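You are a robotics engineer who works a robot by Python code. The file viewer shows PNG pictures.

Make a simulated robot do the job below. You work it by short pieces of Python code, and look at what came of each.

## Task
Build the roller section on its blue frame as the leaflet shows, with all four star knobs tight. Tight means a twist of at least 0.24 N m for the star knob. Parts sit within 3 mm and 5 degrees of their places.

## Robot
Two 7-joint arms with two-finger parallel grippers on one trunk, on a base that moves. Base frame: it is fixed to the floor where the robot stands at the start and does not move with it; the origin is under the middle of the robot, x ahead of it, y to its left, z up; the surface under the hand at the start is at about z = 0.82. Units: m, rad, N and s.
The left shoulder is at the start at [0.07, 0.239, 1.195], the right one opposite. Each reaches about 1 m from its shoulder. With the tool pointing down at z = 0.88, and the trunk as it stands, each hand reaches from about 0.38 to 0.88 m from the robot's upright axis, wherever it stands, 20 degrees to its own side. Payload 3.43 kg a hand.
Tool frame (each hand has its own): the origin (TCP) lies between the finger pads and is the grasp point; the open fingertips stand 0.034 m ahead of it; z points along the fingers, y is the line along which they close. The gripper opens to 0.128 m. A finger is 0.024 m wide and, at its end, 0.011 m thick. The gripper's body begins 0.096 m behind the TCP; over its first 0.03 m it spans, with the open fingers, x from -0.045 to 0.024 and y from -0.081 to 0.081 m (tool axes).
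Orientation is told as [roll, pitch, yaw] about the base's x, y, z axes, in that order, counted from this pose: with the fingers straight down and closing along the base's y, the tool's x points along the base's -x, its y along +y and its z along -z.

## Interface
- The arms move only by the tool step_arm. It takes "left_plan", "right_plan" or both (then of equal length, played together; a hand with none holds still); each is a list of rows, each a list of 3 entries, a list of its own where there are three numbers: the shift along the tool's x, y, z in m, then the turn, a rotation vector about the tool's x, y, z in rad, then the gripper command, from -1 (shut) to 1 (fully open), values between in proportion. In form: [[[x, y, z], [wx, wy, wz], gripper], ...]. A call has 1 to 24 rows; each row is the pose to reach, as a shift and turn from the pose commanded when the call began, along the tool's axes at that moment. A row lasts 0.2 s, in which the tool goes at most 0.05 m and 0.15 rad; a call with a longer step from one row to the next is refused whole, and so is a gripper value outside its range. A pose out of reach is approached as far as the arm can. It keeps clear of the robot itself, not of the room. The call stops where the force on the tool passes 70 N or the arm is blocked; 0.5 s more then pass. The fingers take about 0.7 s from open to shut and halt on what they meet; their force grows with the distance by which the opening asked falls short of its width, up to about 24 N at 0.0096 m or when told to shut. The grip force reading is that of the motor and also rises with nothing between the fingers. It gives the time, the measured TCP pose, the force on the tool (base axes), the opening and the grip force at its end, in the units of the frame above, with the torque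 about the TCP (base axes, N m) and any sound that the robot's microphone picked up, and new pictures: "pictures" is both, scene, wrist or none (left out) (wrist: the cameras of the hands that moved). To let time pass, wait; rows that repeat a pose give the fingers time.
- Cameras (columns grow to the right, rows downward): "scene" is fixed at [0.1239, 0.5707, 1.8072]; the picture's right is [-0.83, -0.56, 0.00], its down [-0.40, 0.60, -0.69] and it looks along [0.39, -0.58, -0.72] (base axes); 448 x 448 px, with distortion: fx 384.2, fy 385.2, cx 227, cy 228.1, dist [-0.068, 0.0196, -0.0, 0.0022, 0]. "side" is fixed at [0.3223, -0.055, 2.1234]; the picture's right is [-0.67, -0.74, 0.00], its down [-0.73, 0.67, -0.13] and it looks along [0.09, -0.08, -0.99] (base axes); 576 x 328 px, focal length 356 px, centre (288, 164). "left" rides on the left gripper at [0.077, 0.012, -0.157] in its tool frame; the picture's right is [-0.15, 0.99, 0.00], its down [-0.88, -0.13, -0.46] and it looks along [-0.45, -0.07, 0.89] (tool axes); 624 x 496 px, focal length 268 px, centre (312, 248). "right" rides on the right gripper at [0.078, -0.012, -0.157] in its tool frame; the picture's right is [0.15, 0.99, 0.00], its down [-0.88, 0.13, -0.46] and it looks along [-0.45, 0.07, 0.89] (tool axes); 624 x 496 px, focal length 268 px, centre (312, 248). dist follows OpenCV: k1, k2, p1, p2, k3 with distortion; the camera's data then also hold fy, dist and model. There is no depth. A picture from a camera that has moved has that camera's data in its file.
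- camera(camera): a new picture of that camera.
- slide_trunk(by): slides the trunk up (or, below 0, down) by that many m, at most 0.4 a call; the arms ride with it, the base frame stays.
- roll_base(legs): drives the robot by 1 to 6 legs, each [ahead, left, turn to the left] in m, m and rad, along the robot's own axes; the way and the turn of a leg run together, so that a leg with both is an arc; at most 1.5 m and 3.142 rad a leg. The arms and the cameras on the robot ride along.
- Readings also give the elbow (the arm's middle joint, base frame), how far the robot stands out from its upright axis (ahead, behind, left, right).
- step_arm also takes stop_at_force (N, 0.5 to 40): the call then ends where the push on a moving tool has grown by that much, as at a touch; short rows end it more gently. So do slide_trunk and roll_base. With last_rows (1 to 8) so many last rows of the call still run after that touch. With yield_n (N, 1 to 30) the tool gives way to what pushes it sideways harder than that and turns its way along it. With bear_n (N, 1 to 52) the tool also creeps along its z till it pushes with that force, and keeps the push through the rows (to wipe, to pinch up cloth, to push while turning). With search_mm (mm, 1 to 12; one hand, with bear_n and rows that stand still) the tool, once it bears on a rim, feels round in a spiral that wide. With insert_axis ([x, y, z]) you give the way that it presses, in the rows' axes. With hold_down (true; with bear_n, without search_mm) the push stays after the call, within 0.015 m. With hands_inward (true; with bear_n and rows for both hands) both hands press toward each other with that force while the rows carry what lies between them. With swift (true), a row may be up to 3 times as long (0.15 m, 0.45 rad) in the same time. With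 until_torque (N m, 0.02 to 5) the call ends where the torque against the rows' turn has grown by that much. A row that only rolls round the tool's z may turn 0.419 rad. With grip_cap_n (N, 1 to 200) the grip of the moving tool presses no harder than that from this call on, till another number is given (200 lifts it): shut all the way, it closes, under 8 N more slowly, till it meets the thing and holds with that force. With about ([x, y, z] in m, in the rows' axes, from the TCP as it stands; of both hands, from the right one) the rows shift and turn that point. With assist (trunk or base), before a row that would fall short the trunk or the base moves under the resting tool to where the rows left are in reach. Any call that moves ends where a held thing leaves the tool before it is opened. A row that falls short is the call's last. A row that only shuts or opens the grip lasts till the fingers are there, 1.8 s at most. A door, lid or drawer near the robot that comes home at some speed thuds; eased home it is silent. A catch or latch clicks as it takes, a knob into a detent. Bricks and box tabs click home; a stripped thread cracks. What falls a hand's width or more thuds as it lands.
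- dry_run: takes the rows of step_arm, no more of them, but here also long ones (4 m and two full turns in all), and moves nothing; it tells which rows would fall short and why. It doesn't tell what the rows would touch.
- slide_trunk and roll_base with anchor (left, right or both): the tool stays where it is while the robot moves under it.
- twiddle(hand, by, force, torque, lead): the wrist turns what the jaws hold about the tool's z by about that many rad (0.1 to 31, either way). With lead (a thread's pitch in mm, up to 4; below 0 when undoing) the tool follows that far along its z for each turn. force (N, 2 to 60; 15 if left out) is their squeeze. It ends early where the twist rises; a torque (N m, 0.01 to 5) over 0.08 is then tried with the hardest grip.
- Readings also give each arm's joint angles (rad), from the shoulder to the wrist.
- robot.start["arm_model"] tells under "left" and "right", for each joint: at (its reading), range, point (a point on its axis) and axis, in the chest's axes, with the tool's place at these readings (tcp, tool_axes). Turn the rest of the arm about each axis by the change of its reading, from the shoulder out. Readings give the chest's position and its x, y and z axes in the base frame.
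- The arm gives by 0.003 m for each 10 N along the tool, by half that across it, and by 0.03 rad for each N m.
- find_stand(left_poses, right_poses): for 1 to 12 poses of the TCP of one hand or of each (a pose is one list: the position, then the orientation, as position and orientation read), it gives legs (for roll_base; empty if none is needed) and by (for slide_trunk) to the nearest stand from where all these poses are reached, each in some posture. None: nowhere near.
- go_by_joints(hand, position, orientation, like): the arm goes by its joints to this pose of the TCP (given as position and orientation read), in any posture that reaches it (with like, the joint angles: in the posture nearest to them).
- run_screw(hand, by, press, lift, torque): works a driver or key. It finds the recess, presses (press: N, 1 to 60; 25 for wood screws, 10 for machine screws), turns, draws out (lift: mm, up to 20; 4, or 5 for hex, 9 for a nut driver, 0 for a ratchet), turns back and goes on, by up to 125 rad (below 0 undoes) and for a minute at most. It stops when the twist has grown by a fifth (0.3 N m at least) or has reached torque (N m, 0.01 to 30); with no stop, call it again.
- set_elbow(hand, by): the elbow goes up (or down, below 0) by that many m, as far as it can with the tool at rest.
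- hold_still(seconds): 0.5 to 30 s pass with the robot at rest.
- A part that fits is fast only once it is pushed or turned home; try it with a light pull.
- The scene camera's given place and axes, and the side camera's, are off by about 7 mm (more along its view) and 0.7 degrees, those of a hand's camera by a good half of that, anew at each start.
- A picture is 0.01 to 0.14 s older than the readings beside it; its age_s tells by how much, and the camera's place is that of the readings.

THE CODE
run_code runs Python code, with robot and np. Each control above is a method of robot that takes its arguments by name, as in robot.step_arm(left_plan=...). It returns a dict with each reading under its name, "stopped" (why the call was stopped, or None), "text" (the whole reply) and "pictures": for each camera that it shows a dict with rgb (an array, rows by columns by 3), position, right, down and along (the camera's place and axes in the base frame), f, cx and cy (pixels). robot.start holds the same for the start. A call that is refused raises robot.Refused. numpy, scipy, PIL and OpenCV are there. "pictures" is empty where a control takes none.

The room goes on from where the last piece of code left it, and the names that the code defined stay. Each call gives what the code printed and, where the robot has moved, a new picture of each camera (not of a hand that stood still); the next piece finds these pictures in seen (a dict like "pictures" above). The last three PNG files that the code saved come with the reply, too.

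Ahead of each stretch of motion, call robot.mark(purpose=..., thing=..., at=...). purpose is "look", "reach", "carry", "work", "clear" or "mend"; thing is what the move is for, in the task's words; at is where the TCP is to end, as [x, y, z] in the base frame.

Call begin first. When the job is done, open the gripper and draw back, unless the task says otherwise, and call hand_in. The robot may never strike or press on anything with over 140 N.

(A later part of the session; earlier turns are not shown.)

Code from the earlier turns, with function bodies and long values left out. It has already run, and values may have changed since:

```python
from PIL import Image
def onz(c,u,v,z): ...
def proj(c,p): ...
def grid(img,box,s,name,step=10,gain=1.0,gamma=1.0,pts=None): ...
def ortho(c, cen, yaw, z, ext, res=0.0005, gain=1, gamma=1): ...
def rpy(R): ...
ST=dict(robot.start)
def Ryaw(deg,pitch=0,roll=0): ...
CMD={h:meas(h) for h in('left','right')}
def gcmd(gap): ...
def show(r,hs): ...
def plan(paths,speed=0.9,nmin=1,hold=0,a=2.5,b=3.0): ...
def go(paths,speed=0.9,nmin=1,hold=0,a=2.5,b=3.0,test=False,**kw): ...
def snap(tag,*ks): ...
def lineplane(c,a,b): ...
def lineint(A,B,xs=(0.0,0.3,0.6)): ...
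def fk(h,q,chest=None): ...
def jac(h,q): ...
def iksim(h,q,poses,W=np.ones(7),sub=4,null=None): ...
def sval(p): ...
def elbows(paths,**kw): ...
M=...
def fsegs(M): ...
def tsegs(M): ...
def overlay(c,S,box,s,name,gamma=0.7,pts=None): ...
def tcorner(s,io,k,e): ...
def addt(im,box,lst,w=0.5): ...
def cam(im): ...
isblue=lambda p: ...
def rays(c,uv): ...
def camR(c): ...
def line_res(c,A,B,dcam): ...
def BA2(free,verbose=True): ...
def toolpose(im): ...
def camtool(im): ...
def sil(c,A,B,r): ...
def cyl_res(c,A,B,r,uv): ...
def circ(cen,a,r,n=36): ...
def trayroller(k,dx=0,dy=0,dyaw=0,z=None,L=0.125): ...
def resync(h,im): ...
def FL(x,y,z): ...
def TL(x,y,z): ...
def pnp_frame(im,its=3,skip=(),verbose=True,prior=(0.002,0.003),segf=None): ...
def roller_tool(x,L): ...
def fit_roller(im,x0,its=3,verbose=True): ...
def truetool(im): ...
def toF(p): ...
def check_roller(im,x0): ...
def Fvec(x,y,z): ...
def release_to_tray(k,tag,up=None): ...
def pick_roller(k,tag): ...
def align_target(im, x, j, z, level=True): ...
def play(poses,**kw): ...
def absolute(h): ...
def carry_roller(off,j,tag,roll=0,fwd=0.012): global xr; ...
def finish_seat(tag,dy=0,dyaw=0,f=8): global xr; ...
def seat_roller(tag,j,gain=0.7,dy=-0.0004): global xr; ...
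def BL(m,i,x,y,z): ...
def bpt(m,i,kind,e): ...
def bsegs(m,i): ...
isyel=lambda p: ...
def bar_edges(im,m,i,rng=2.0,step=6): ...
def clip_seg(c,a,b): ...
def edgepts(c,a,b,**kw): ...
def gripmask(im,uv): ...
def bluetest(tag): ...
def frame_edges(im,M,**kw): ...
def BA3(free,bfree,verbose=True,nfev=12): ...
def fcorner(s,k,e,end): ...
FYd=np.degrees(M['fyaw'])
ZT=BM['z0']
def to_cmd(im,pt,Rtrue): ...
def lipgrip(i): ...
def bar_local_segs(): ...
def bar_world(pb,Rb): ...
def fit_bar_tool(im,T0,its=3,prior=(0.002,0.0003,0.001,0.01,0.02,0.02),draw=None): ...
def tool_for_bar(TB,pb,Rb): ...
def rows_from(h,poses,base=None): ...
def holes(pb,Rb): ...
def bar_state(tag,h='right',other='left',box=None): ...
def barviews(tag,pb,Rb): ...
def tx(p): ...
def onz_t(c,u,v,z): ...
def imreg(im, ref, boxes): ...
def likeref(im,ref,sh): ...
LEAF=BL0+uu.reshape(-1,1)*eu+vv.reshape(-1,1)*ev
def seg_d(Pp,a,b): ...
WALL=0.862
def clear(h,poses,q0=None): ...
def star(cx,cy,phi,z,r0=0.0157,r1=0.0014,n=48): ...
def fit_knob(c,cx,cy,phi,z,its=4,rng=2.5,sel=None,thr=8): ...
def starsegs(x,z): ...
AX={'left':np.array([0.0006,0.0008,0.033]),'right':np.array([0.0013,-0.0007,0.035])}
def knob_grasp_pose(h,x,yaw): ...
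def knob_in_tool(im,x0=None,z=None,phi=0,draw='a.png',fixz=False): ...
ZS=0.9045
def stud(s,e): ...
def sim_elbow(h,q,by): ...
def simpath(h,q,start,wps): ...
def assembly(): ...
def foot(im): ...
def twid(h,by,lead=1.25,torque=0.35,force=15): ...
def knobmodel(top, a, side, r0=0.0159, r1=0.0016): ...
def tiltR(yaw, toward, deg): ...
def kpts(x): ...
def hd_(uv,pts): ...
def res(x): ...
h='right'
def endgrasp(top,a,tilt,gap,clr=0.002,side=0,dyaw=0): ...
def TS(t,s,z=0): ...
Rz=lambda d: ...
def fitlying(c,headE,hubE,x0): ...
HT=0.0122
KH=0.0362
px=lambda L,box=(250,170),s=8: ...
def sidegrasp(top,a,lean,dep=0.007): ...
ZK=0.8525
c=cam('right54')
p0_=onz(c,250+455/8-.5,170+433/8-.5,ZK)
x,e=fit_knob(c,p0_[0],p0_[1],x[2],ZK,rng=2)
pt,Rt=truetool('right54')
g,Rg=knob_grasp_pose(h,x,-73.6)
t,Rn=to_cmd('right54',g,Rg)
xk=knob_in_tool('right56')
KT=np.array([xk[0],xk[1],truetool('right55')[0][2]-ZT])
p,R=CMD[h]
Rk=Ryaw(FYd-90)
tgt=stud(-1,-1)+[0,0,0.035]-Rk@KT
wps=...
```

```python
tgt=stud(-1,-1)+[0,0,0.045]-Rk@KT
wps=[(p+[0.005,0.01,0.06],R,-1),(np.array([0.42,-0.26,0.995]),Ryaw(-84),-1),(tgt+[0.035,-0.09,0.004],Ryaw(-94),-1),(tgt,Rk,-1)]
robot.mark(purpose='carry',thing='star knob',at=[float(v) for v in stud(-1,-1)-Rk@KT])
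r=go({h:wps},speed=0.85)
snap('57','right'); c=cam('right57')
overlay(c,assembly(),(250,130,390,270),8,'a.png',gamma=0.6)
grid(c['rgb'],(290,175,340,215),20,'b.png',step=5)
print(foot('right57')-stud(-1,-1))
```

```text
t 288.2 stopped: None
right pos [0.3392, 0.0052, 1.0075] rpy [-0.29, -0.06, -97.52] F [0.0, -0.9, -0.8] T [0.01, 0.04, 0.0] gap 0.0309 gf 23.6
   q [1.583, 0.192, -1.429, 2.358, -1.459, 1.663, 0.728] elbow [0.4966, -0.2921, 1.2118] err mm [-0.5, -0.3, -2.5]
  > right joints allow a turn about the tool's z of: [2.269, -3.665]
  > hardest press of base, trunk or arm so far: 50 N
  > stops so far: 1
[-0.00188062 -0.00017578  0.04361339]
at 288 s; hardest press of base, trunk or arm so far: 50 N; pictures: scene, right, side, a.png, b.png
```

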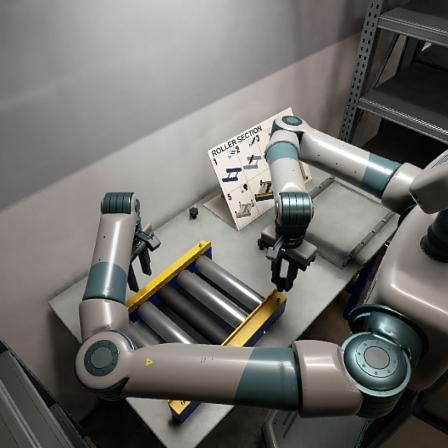

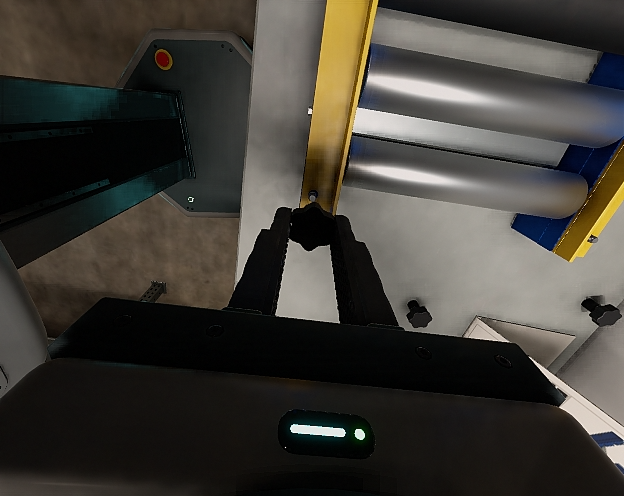

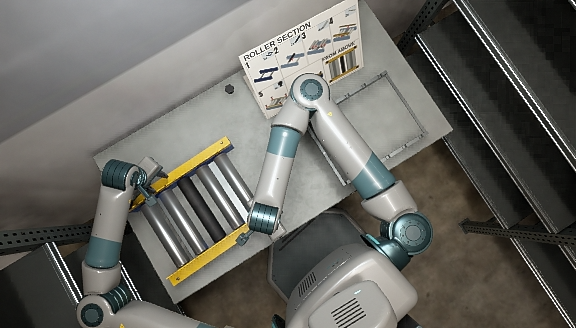

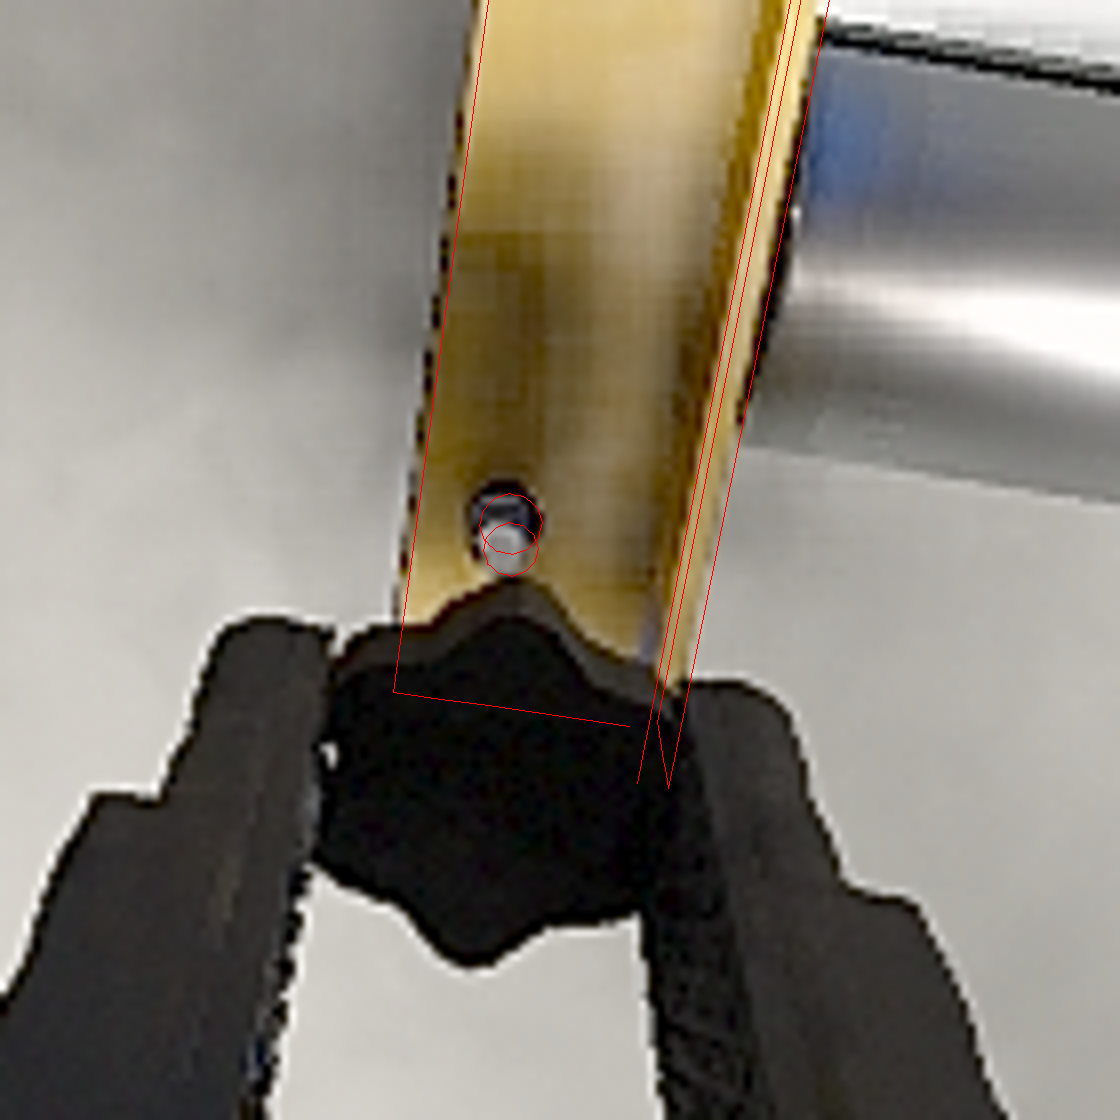

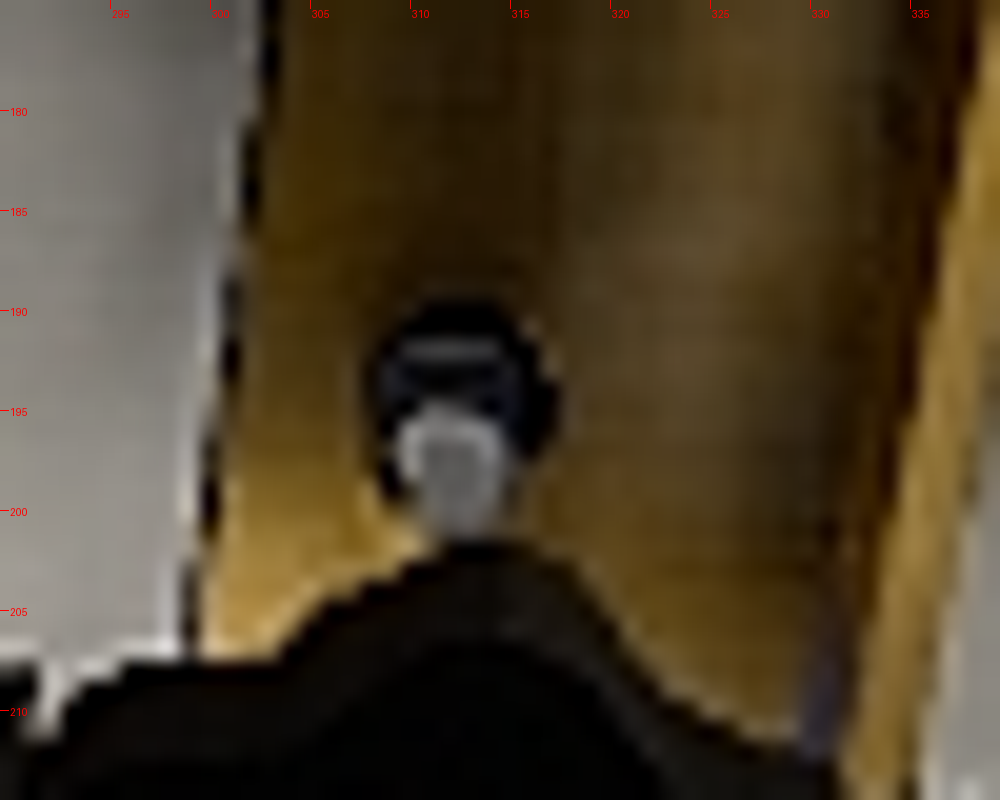

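```python
sp=onz(c,312.2,198.1,ZS); print(sp-stud(-1,-1))
resync(h,'right57'); t,Rn=to_cmd('right57',sp+[0,0,0.004]-Rk@KT,Rk)
r=go({h:[(t,Rn,-1)]},speed=0.3)
snap('58','right'); print(foot('right58')-sp)
overlay(cam('right58'),assembly(),(250,130,390,270),8,'a.png',gamma=0.6)
```

```text
[-1.16442842e-03  8.92381396e-05  0.00000000e+00]
t 289.6 stopped: None
right pos [0.3393, 0.0049, 0.9696] rpy [0.29, -0.23, -97.98] F [-0.2, 0.1, -1.0] T [-0.02, -0.04, 0.02] gap 0.0309 gf 23.2
   q [1.518, 0.19, -1.503, 2.367, -1.571, 1.655, 0.74] elbow [0.497, -0.2896, 1.1824] err mm [0.8, -0.7, 0.6]
  > right joints allow a turn about the tool's z of: [2.269, -3.665]
  > hardest press of base, trunk or arm so far: 50 N
  > stops so far: 1
[-0.0005986  -0.00255805  0.00657353]
at 290 s; hardest press of base, trunk or arm so far: 50 N; pictures: scene, right, side, a.png
```

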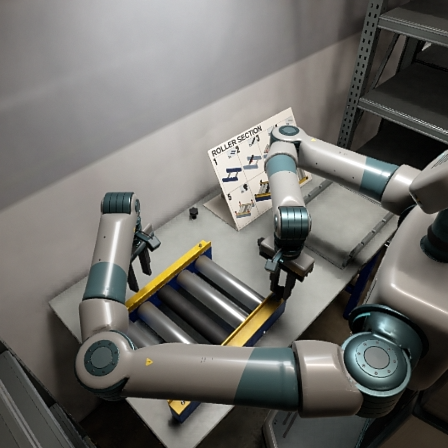

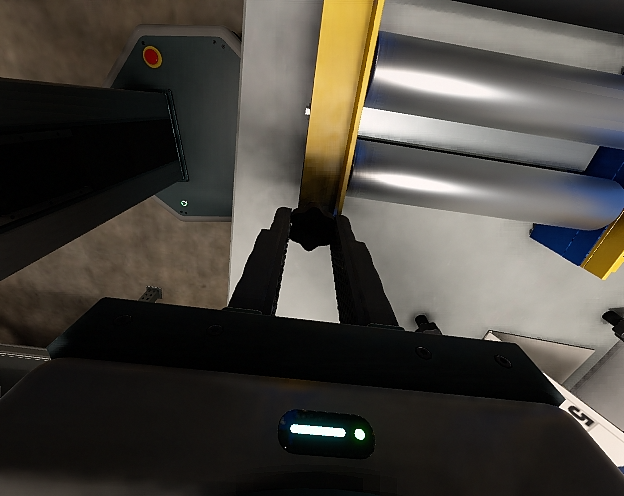

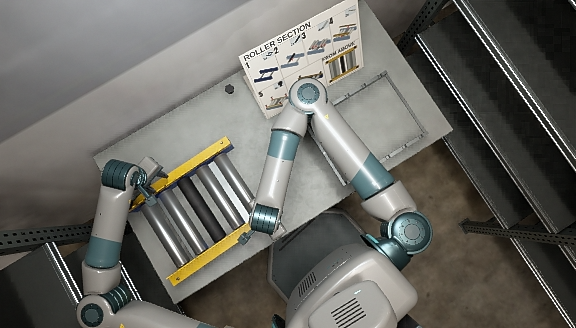

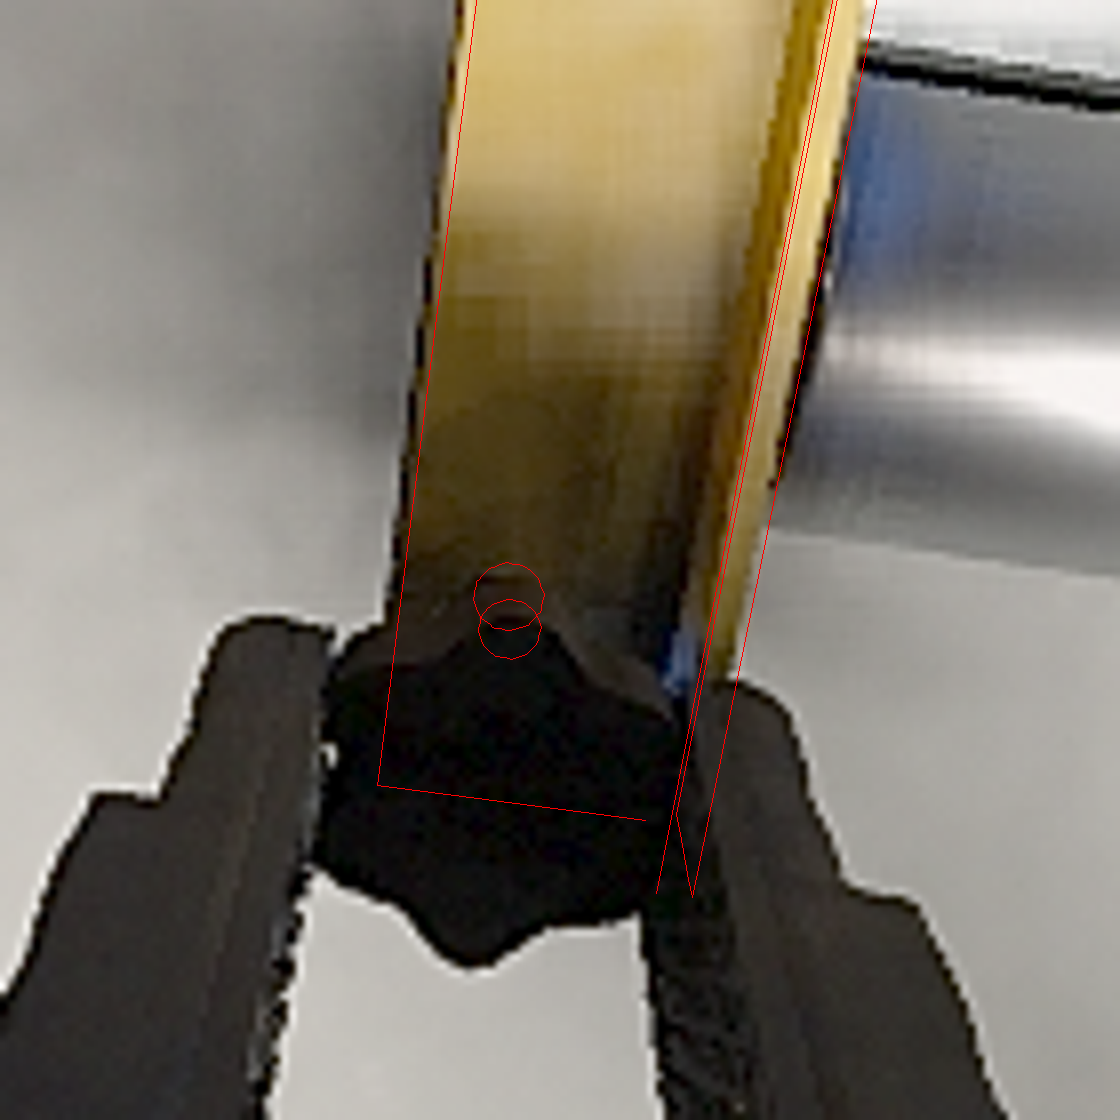

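```python
def cent(img,box,thr):
    x0,y0,x1,y1=box; g=img[y0:y1,x0:x1].astype(float).min(2); w=np.clip(g-thr,0,None); yy,xx=np.mgrid[y0:y1,x0:x1]; return (w*xx).sum()/w.sum(),(w*yy).sum()/w.sum()
for im,b in(('right57',(303,103,317,119)),('right58',(300,104,314,120))):
    c=cam(im); u,v=cent(c['rgb'],b,170); print(im,round(u,1),round(v,1),np.round(onz(c,u,v,0.882),4))
ims=[np.array(ortho(cam(im),stud(-1,-1),np.radians(FYd),0.882,(-0.04,0.08,-0.01,0.14),res=0.00025,gamma=0.7)) for im in('right57','right58')]
Image.fromarray(np.vstack(ims)).save('a.png')
```

```text
right57 309.6 111.1 [0.3345 0.0838 0.882 ]
right58 307.2 111.0 [0.3342 0.0817 0.882 ]
at 290 s; hardest press of base, trunk or arm so far: 50 N; pictures: a.png
```

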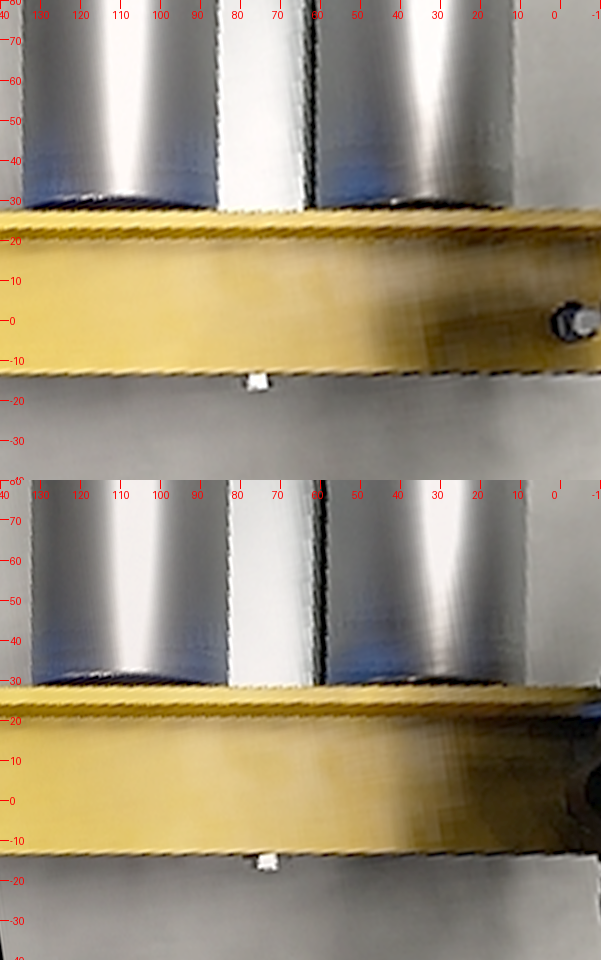

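```python
p,R=CMD[h]
r=play({h:[(p,R,-1)]*3},bear_n=8,search_mm=2.5)
print(r['text'][-700:])
snap('59','right'); print(foot('right59')-sp); xk2=knob_in_tool('right59')
```

```text
t 307.5 stopped: None
right pos [0.3392, 0.0035, 0.9601] rpy [-0.46, 0.23, -98.32] F [3.1, 0.0, 7.7] T [0.0, -0.03, 0.01] gap 0.0309 gf 23.4
   q [1.485, 0.201, -1.508, 2.368, -1.6, 1.656, 0.733] elbow [0.4943, -0.2955, 1.1676] err mm [0.0, 0.0, 0.0]
  > right joints allow a turn about the tool's z of: [2.269, -3.665]
  > the right tool went since the first touch: [0.0002, -0.0003, -0.0007]
  > hardest press of base, trunk or arm so far: 50 N
  > stops so far: 1
.0, 7.7]
right_mean force: [0.01, -1.02, 6.69]
right_ft_torque: [0.0, -0.03, 0.01]
right_finger_gap: 0.0309
right_gripper_force: 23.4
right_joint angles: [1.485, 0.201, -1.508, 2.368, -1.6, 1.656, 0.733]
right_elbow: [0.4943, -0.2955, 1.1676]
right joints allow a turn about the tool's z of: [2.269, -3.665]
the right tool went since the first touch: [0.0002, -0.0003, -0.0007]
trunk travel left (down, up): [-0.682, 0.258]
robot x, y, heading: [0.0017, 0.0005, -0.002]
stands out: [0.713, 0.299, 0.54, 0.368]
chest position: [0.0047, 0.0006, 1.2017]
chest axes: [[1.0, -0.0034, -0.0043], [0.0034, 1.0, -0.0009], [0.0043, 0.0009, 1.0]]
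hardest press of base, trunk or arm so far: 50 N
stops so far: 1
[-0.00046444 -0.00150338 -0.00516545]
knob [ 0.0017 -0.0005] phi 0.3 [16.12  1.61] 68
off the axis mm [0.4 0.2]
at 307 s; hardest press of base, trunk or arm so far: 50 N; pictures: scene, right, side, a.png
```

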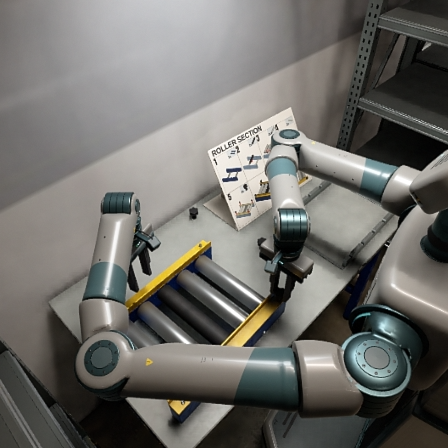

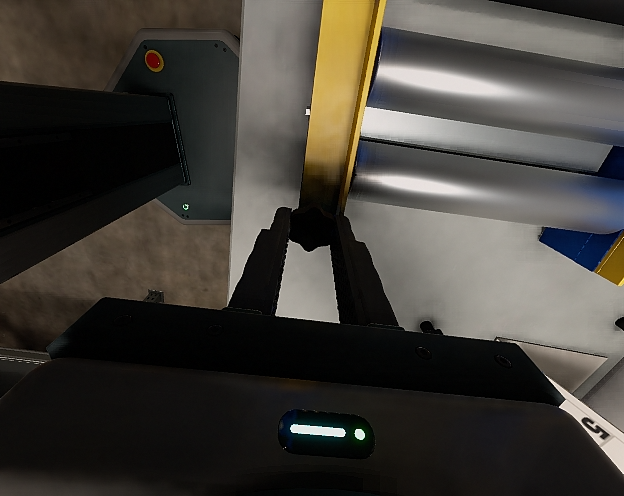

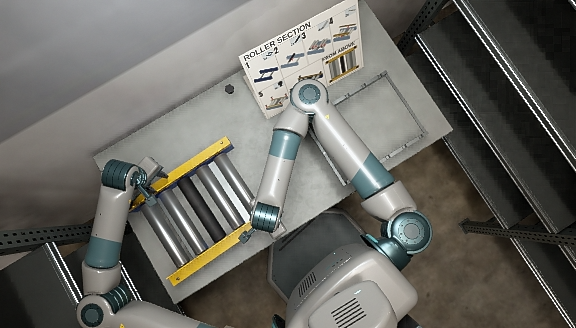

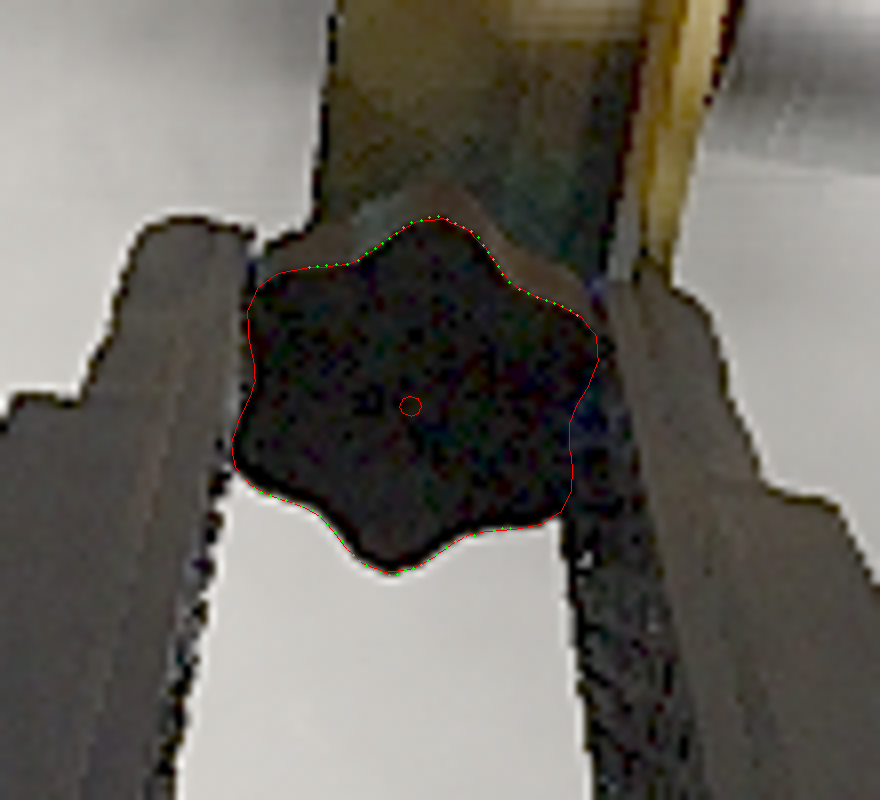

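```python
robot.mark(purpose='work',thing='star knob',at=[float(v) for v in CMD[h][0]-[0,0,0.005]])
r=twid(h,31)
print(r['text'][:600])
snap('60','right'); c=cam('right60')
x,e=fit_knob(c,sp[0],sp[1],0,M['fz']+0.003+KH)
overlay(c,assembly()+starsegs(x,M['fz']+0.003+KH),(250,150,390,290),8,'a.png',gamma=0.5)
```

```text
t 365.8 stopped: None
right pos [0.3385, 0.0059, 0.9565] rpy [-0.63, 0.11, 152.06] F [0.6, -0.5, -0.4] T [-0.02, 0.03, 0.03] gap 0.0484 gf 0.1
   q [1.292, 0.168, -1.346, 2.372, -1.656, 1.887, 2.641] elbow [0.4858, -0.2808, 1.0933] err mm [0.0, 0.0, 0.0]
  > hardest press of base, trunk or arm so far: 50 N
  > stops so far: 1
  > fingers rolled: 17.628
  > strokes: 7
time: 365.8
left_position: [0.6596, 0.2017, 1.0019]
left_orientation: [-0.003, 0.0, 0.146]
left_force: [0.3, 0.1, 0.2]
left_mean force: [0.16, 0.0, -0.06]
left_ft_torque: [-0.01, 0.01, 0.03]
left_finger_gap: 0.0496
left_gripper_force: 0.1
left_joint angles: [1.501, 0.611, -1.358, 1.592, -1.628, 1.74, -2.023]
left_elbow: [0.4414, 0.4577, 1.1833]
right_position: [0.3385, 0.0059, 0.9565]
right_orientation: [-0.011, 0.002, 2.654]
right_force: [0.6, -0.5, -0.4]
right_mean force: [-0.08, -0.11, -0.28]
right_ft_torque: [-0.02, 0.03, 0.03]
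right_finger_gap: 0.0484
right_gripper_force: 0.1
right_joint 
knob [0.337  0.0072] phi 1.6 [16.25 -1.6 ] 118
at 366 s; hardest press of base, trunk or arm so far: 50 N; pictures: scene, right, side, a.png
```

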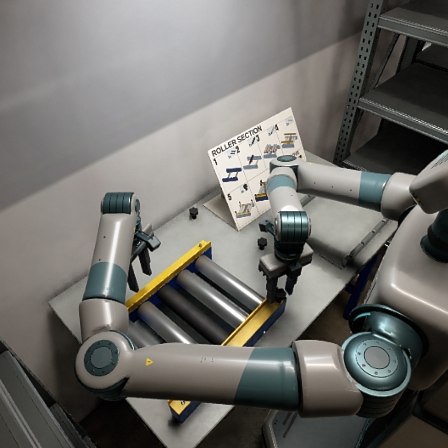

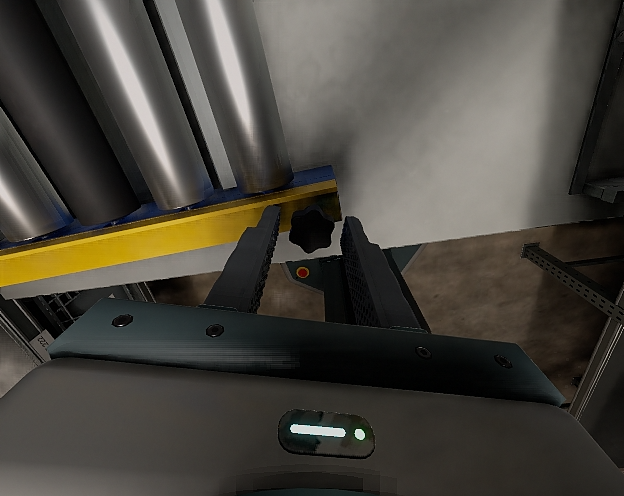

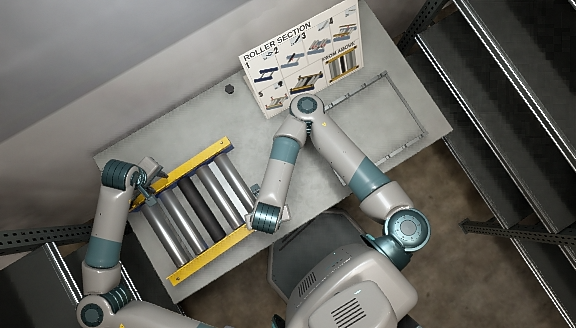

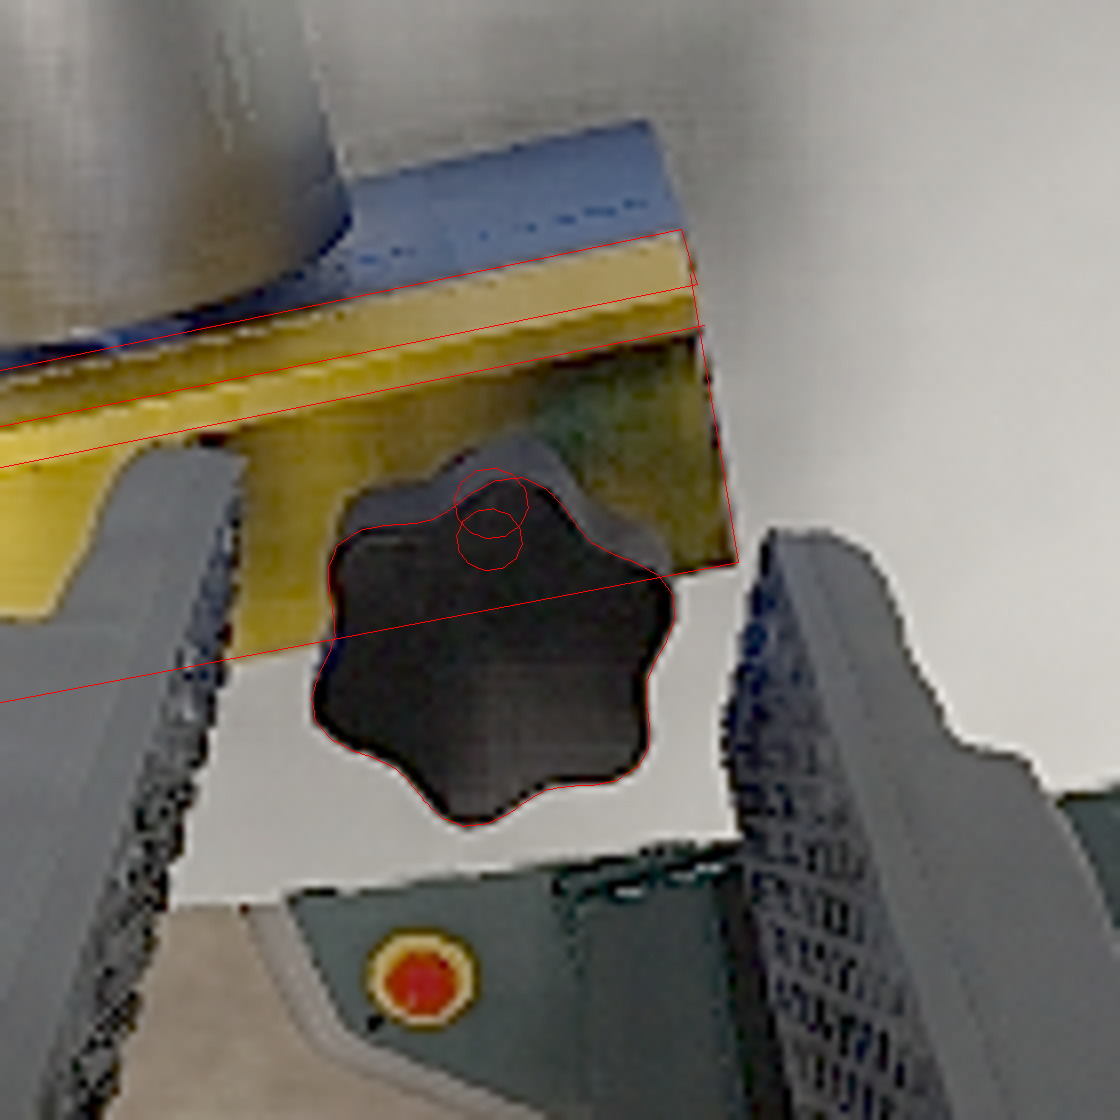

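```python
print(r['text'][560:])
```

```text
84
right_gripper_force: 0.1
right_joint angles: [1.292, 0.168, -1.346, 2.372, -1.656, 1.887, 2.641]
right_elbow: [0.4858, -0.2808, 1.0933]
trunk travel left (down, up): [-0.682, 0.258]
robot x, y, heading: [0.0017, 0.0006, -0.002]
stands out: [0.713, 0.299, 0.54, 0.361]
chest position: [0.0049, 0.0007, 1.2021]
chest axes: [[1.0, -0.0033, -0.0044], [0.0033, 1.0, -0.0009], [0.0044, 0.0009, 1.0]]
hardest press of base, trunk or arm so far: 50 N
stops so far: 1
fingers rolled: 17.628
strokes: 7
at 366 s; hardest press of base, trunk or arm so far: 50 N; pictures: none, as the robot has not moved
```

```python
r=twid(h,20)
print(r['text'][-500:])
snap('61','right'); c=cam('right61')
x,e=fit_knob(c,sp[0],sp[1],0,M['fz']+0.003+KH)
overlay(c,assembly()+starsegs(x,M['fz']+0.003+KH),(250,150,390,290),8,'a.png',gamma=0.5)
```

```text
t 408.8 stopped: the twist at the wrist rose to the torque asked for
right pos [0.3384, 0.0057, 0.956] rpy [0.11, 0.86, -114.76] F [-0.3, -0.5, -0.3] T [0.02, 0.0, 0.0] gap 0.0484 gf 0.1
   q [1.321, 0.175, -1.374, 2.375, -1.655, 1.848, 1.019] elbow [0.4855, -0.2861, 1.1056] err mm [0.0, 0.0, 0.0]
  > hardest press of base, trunk or arm so far: 50 N
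  > stops so far: 1
  > fingers rolled: 7.994
  > strokes: 5
  > stopped: the twist at the wrist rose to the torque asked for
 0.175, -1.374, 2.375, -1.655, 1.848, 1.019]
right_elbow: [0.4855, -0.2861, 1.1056]
trunk travel left (down, up): [-0.682, 0.258]
robot x, y, heading: [0.0017, 0.0005, -0.002]
stands out: [0.713, 0.299, 0.54, 0.363]
chest position: [0.0049, 0.0007, 1.2021]
chest axes: [[1.0, -0.0033, -0.0044], [0.0033, 1.0, -0.0009], [0.0044, 0.0009, 1.0]]
hardest press of base, trunk or arm so far: 50 N
stops so far: 1
fingers rolled: 7.994
strokes: 5
stopped: the twist at the wrist rose to the torque asked for
knob [0.3383 0.0058] phi 4.6 [16.14  1.56] 102
at 409 s; hardest press of base, trunk or arm so far: 50 N; pictures: scene, right, side, a.png
```

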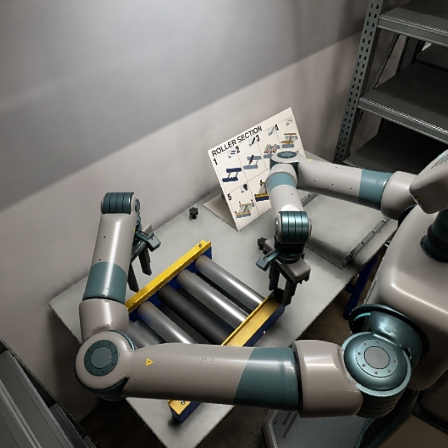

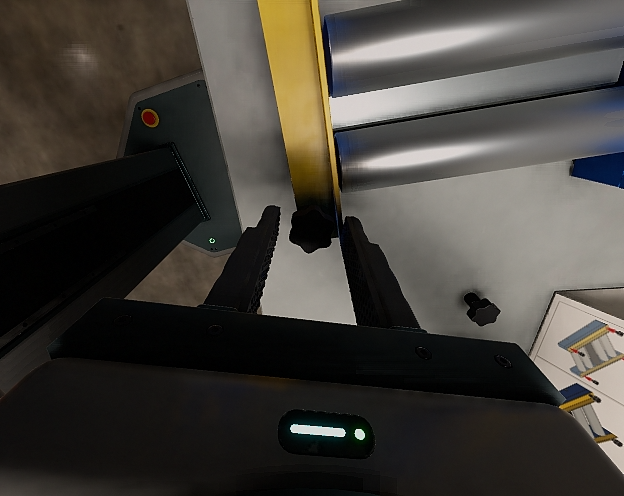

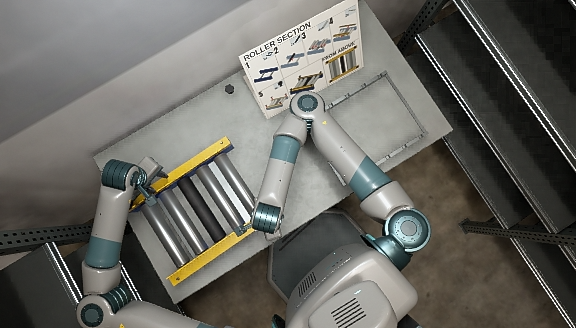

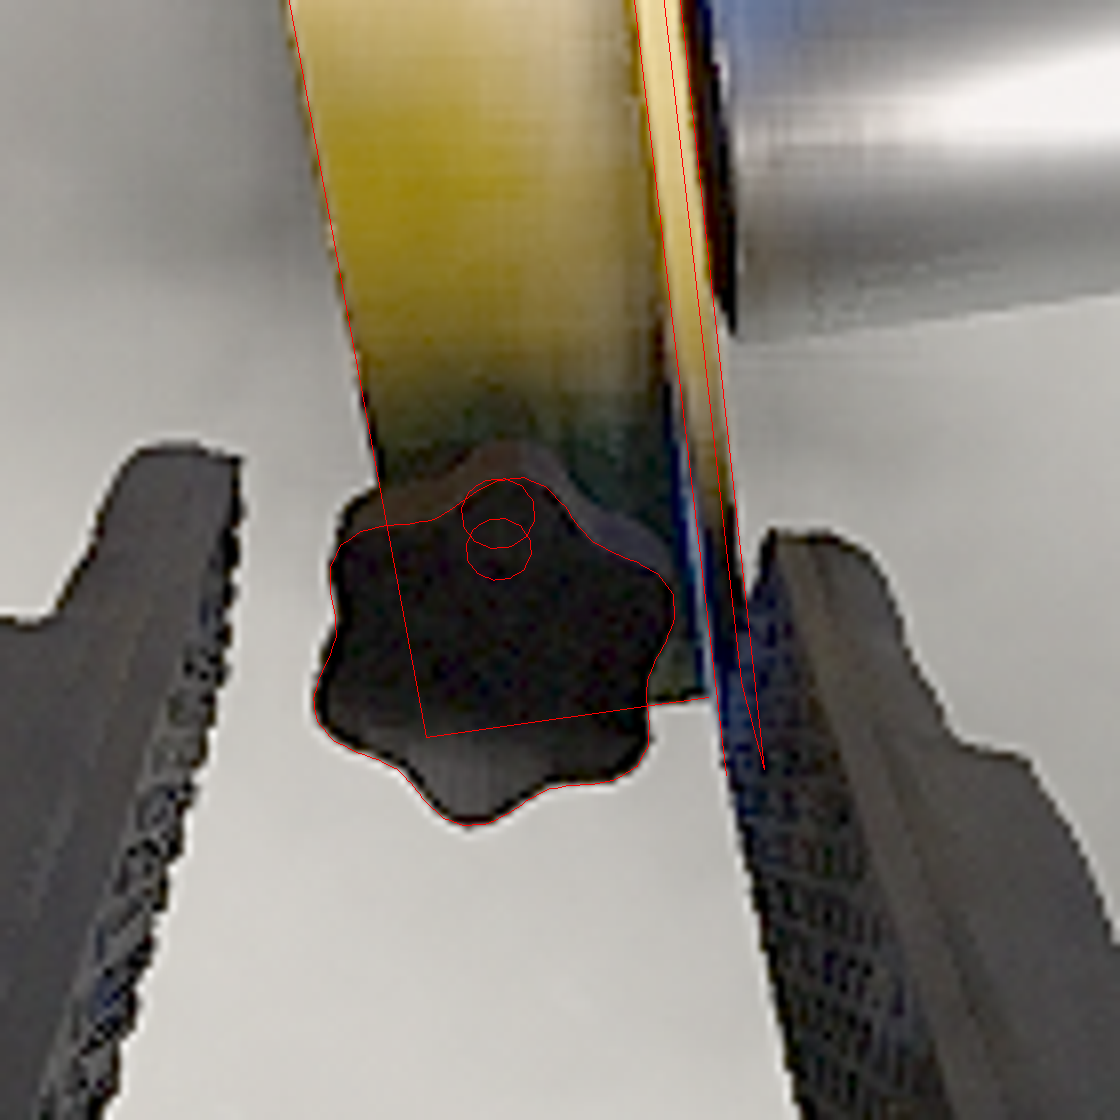

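```python
snap('61','side','scene')
xC=np.array([0.7872,-0.1867,np.radians(11)])
absolute(h); p,R=CMD[h]; print(np.degrees(rpy(R)))
def withelbow(q,dz):
    q=np.array(q,float); pose=fk(h,q)[:2]; z0=fk(h,q)[2][3][2]
    for i in range(200):
        J,_,_=jac(h,q); n=np.linalg.svd(J)[2][-1]; z=fk(h,q)[2][3][2]
        if fk(h,q+1e-3*n)[2][3][2]<z: n=-n
        if abs(z-z0-dz)<0.002: break
        q=iksim(h,q+0.005*n*np.sign(z0+dz-z),[pose])[0]
    return q
for yaw in(-10.5,0):
  gC,RC_=knob_grasp_pose(h,xC,yaw)
  for dz in(0,0.08):
    q=withelbow(ST['right_joint angles'],dz)
    hovC=gC+TS(-0.03,0.025,0.045)
    wps=[(p+[0,0,0.04],R,gcmd(0.05)),(np.array([0.55,-0.06,1.01]),Ryaw(-65),gcmd(0.056)),(hovC+TS(-0.04,0.01,0.045),Ryaw(yaw-8),gcmd(0.056)),(hovC,RC_,gcmd(0.056))]
    print(yaw,dz); q=simpath(h,q,CMD[h],wps)
    q=simpath(h,q,(hovC,RC_),[(gC+TS(-0.006,0.002,0.018),RC_,0),(gC,RC_,0)])
```

```text
[ 1.14591559e-01  8.59436693e-01 -1.14763446e+02]
-10.5 0
fore,barrel,hand,wall min mm [71. 71. 29. 35.] end [71. 71. 29. 35.] elbow s [-0.289 -0.187] q [ 1.41  0.32 -1.35  1.02 -1.79  1.64 -2.28] elbow [ 0.482 -0.342  1.143]
fore,barrel,hand,wall min mm [22. 27.  7.  5.] end [22. 27. 17.  5.] elbow s [-0.249 -0.235] q [ 1.37  0.28 -1.36  0.84 -1.81  1.56 -2.43] elbow [ 0.482 -0.329  1.127]
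-10.5 0.08
fore,barrel,hand,wall min mm [74. 71. 29. 35.] end [74. 71. 29. 35.] elbow s [-0.298 -0.2  ] q [ 1.48  0.33 -1.51  1.02 -1.66  1.55 -2.27] elbow [ 0.484 -0.346  1.167]
fore,barrel,hand,wall min mm [23. 27.  7.  5.] end [23. 27. 17.  5.] elbow s [-0.252 -0.237] q [ 1.43  0.29 -1.52  0.84 -1.68  1.49 -2.42] elbow [ 0.485 -0.331  1.145]
0 0
fore,barrel,hand,wall min mm [72. 71. 26. 32.] end [72. 71. 26. 32.] elbow s [-0.289 -0.187] q [ 1.41  0.32 -1.35  1.02 -1.79  1.63 -2.46] elbow [ 0.482 -0.343  1.144]
fore,barrel,hand,wall min mm [22. 27.  8.  2.] end [22. 27. 19.  2.] elbow s [-0.249 -0.236] q [ 1.37  0.28 -1.37  0.84 -1.81  1.55 -2.61] elbow [ 0.482 -0.329  1.127]
0 0.08
fore,barrel,hand,wall min mm [74. 71. 26. 32.] end [74. 71. 26. 32.] elbow s [-0.298 -0.2  ] q [ 1.48  0.33 -1.51  1.02 -1.66  1.55 -2.45] elbow [ 0.484 -0.346  1.167]
fore,barrel,hand,wall min mm [23. 27.  8.  2.] end [23. 27. 19.  2.] elbow s [-0.252 -0.237] q [ 1.43  0.29 -1.52  0.84 -1.68  1.49 -2.6 ] elbow [ 0.485 -0.331  1.145]
at 409 s; hardest press of base, trunk or arm so far: 50 N; pictures: none, as the robot has not moved
```

```python
yaw=-10.5
def cpose(x):
    R=tiltR(yaw,169.5,1.2); return np.array([x[0],x[1],ZK-0.010])-R@AX[h],R
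gC,RC_=cpose(xC)
hovC=gC+TS(-0.022,0.028,0.045)
wps=[(p+[0,0,0.04],R,gcmd(0.05)),(np.array([0.55,-0.06,1.01]),Ryaw(-65),gcmd(0.056)),(hovC+TS(-0.04,0.015,0.045),Ryaw(yaw-8),gcmd(0.056)),(hovC,RC_,gcmd(0.056))]
q=simpath(h,ST['right_joint angles'],CMD[h],wps)
q=simpath(h,q,(hovC,RC_),[(gC+TS(-0.004,0.005,0.018),RC_,0),(gC,RC_,0)])
pl_=plan({h:wps},speed=0.85,b=4)[h]
print([ (np.round(pp,3).tolist()) for pp,_,_ in pl_])
robot.mark(purpose='clear',thing='star knob',at=[float(v) for v in p+[0,0,0.04]])
r=play({h:pl_[:3]})
robot.mark(purpose='reach',thing='star knob',at=[float(v) for v in gC])
if not r['stopped']: r=play({h:pl_[3:]})
snap('62','right'); c=cam('right62')
x,e=fit_knob(c,xC[0],xC[1],xC[2],ZK)
u,v=proj(c,[x[0],x[1],ZK]).astype(int)
overlay(c,starsegs(x,ZK)+starsegs(x,ZK-HT),(u-50,v-50,u+50,v+50),9,'a.png',gamma=0.5,pts=e)
```

```text
fore,barrel,hand,wall min mm [72. 73. 32. 31.] end [72. 73. 32. 31.] elbow s [-0.286 -0.187] q [ 1.41  0.31 -1.35  1.   -1.81  1.62 -2.29] elbow [ 0.483 -0.338  1.145]
fore,barrel,hand,wall min mm [23. 26.  9.  9.] end [23. 26. 14.  9.] elbow s [-0.245 -0.243] q [ 1.37  0.3  -1.36  0.88 -1.83  1.54 -2.4 ] elbow [ 0.48  -0.336  1.125]
[[0.338, 0.006, 0.964], [0.338, 0.006, 0.99], [0.344, 0.004, 1.0], [0.365, -0.002, 1.003], [0.396, -0.012, 1.006], [0.434, -0.023, 1.008], [0.474, -0.035, 1.009], [0.514, -0.048, 1.01], [0.548, -0.059, 1.01], [0.578, -0.07, 1.009], [0.607, -0.08, 1.006], [0.637, -0.091, 1.001], [0.666, -0.102, 0.994], [0.694, -0.114, 0.985], [0.721, -0.126, 0.974], [0.746, -0.139, 0.959], [0.76, -0.148, 0.939], [0.769, -0.153, 0.927], [0.771, -0.155, 0.923]]
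t 410.5 stopped: None
right pos [0.3444, 0.0051, 0.9986] rpy [0.34, 0.74, -108.46] F [-0.2, 0.4, -0.6] T [-0.03, 0.02, -0.03] gap 0.0504 gf 0.0
   q [1.56, 0.201, -1.426, 2.358, -1.496, 1.677, 0.908] elbow [0.4966, -0.2959, 1.198] err mm [-0.1, 1.2, -1.3]
  > right joints allow a turn about the tool's z of: [2.094, -3.84]
  > hardest press of base, trunk or arm so far: 50 N
  > stops so far: 1
t 414.1 stopped: None
right pos [0.7721, -0.1531, 0.9249] rpy [0.17, -1.38, -10.43] F [0.7, -0.5, 0.4] T [-0.01, 0.03, 0.0] gap 0.0563 gf 0.1
   q [1.475, 0.325, -1.463, 1.044, -1.709, 1.573, -2.248] elbow [0.4814, -0.3458, 1.1639] err mm [0.7, 1.5, 2.4]
  > right joints allow a turn about the tool's z of: [5.236, -0.698]
  > hardest press of base, trunk or arm so far: 50 N
  > stops so far: 1
knob [ 0.7887 -0.188 ] phi 12.3 [15.47  1.49] 59
at 414 s; hardest press of base, trunk or arm so far: 50 N; pictures: scene, right, side, a.png
```

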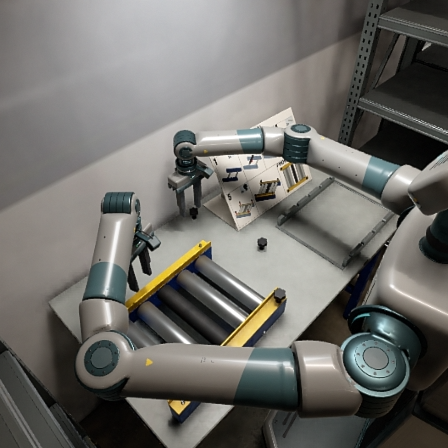

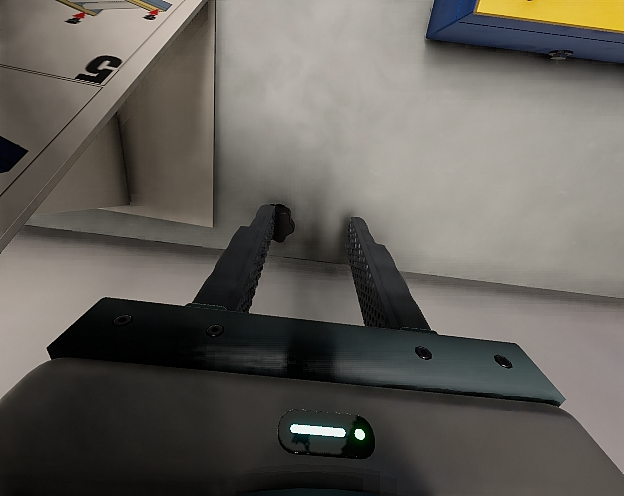

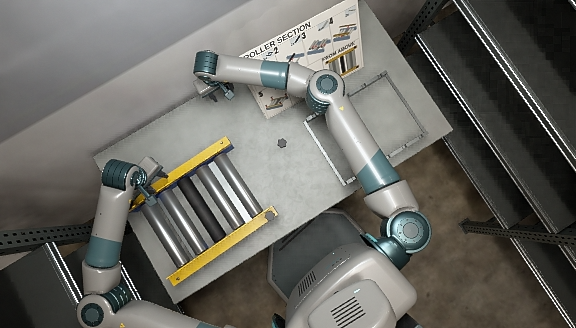

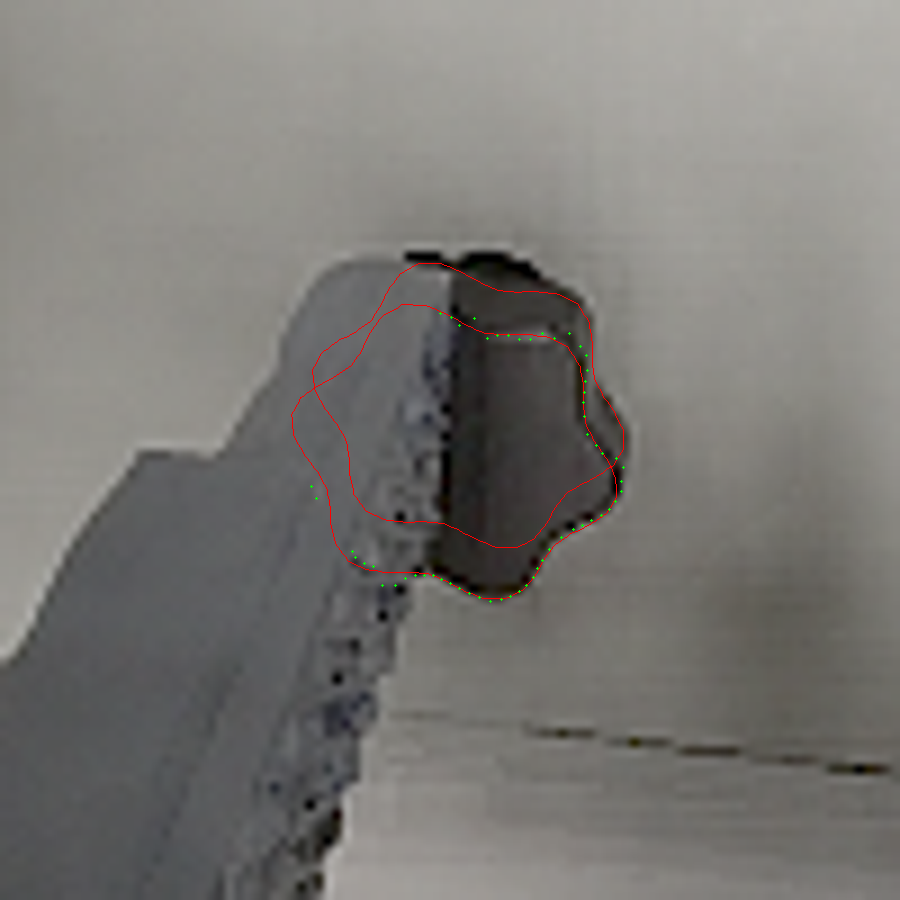

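```python
up=np.array([0,0,1.])
S=[(TS(WALL,-0.25,ZT),TS(WALL,0.3,ZT))]
ed=LEAF[np.abs(np.array([sval(p_) for p_ in LEAF])-max(sval(p_) for p_ in LEAF))<0.003]
print(len(ed),ed[[0,-1]])
S+=[(np.array([0.613,-0.217,0.82]),np.array([0.762,-0.251,1.08]))]
overlay(c,S,(0,0,624,330),2,'a.png',gamma=0.7)
print(tx(x),sval(x))
```

```text
27 [[ 0.61344442 -0.21684738  0.81962923]
 [ 0.67780614 -0.23175575  0.93230148]]
0.8095444015125468 -0.04127470742967218
at 414 s; hardest press of base, trunk or arm so far: 50 N; pictures: a.png
```

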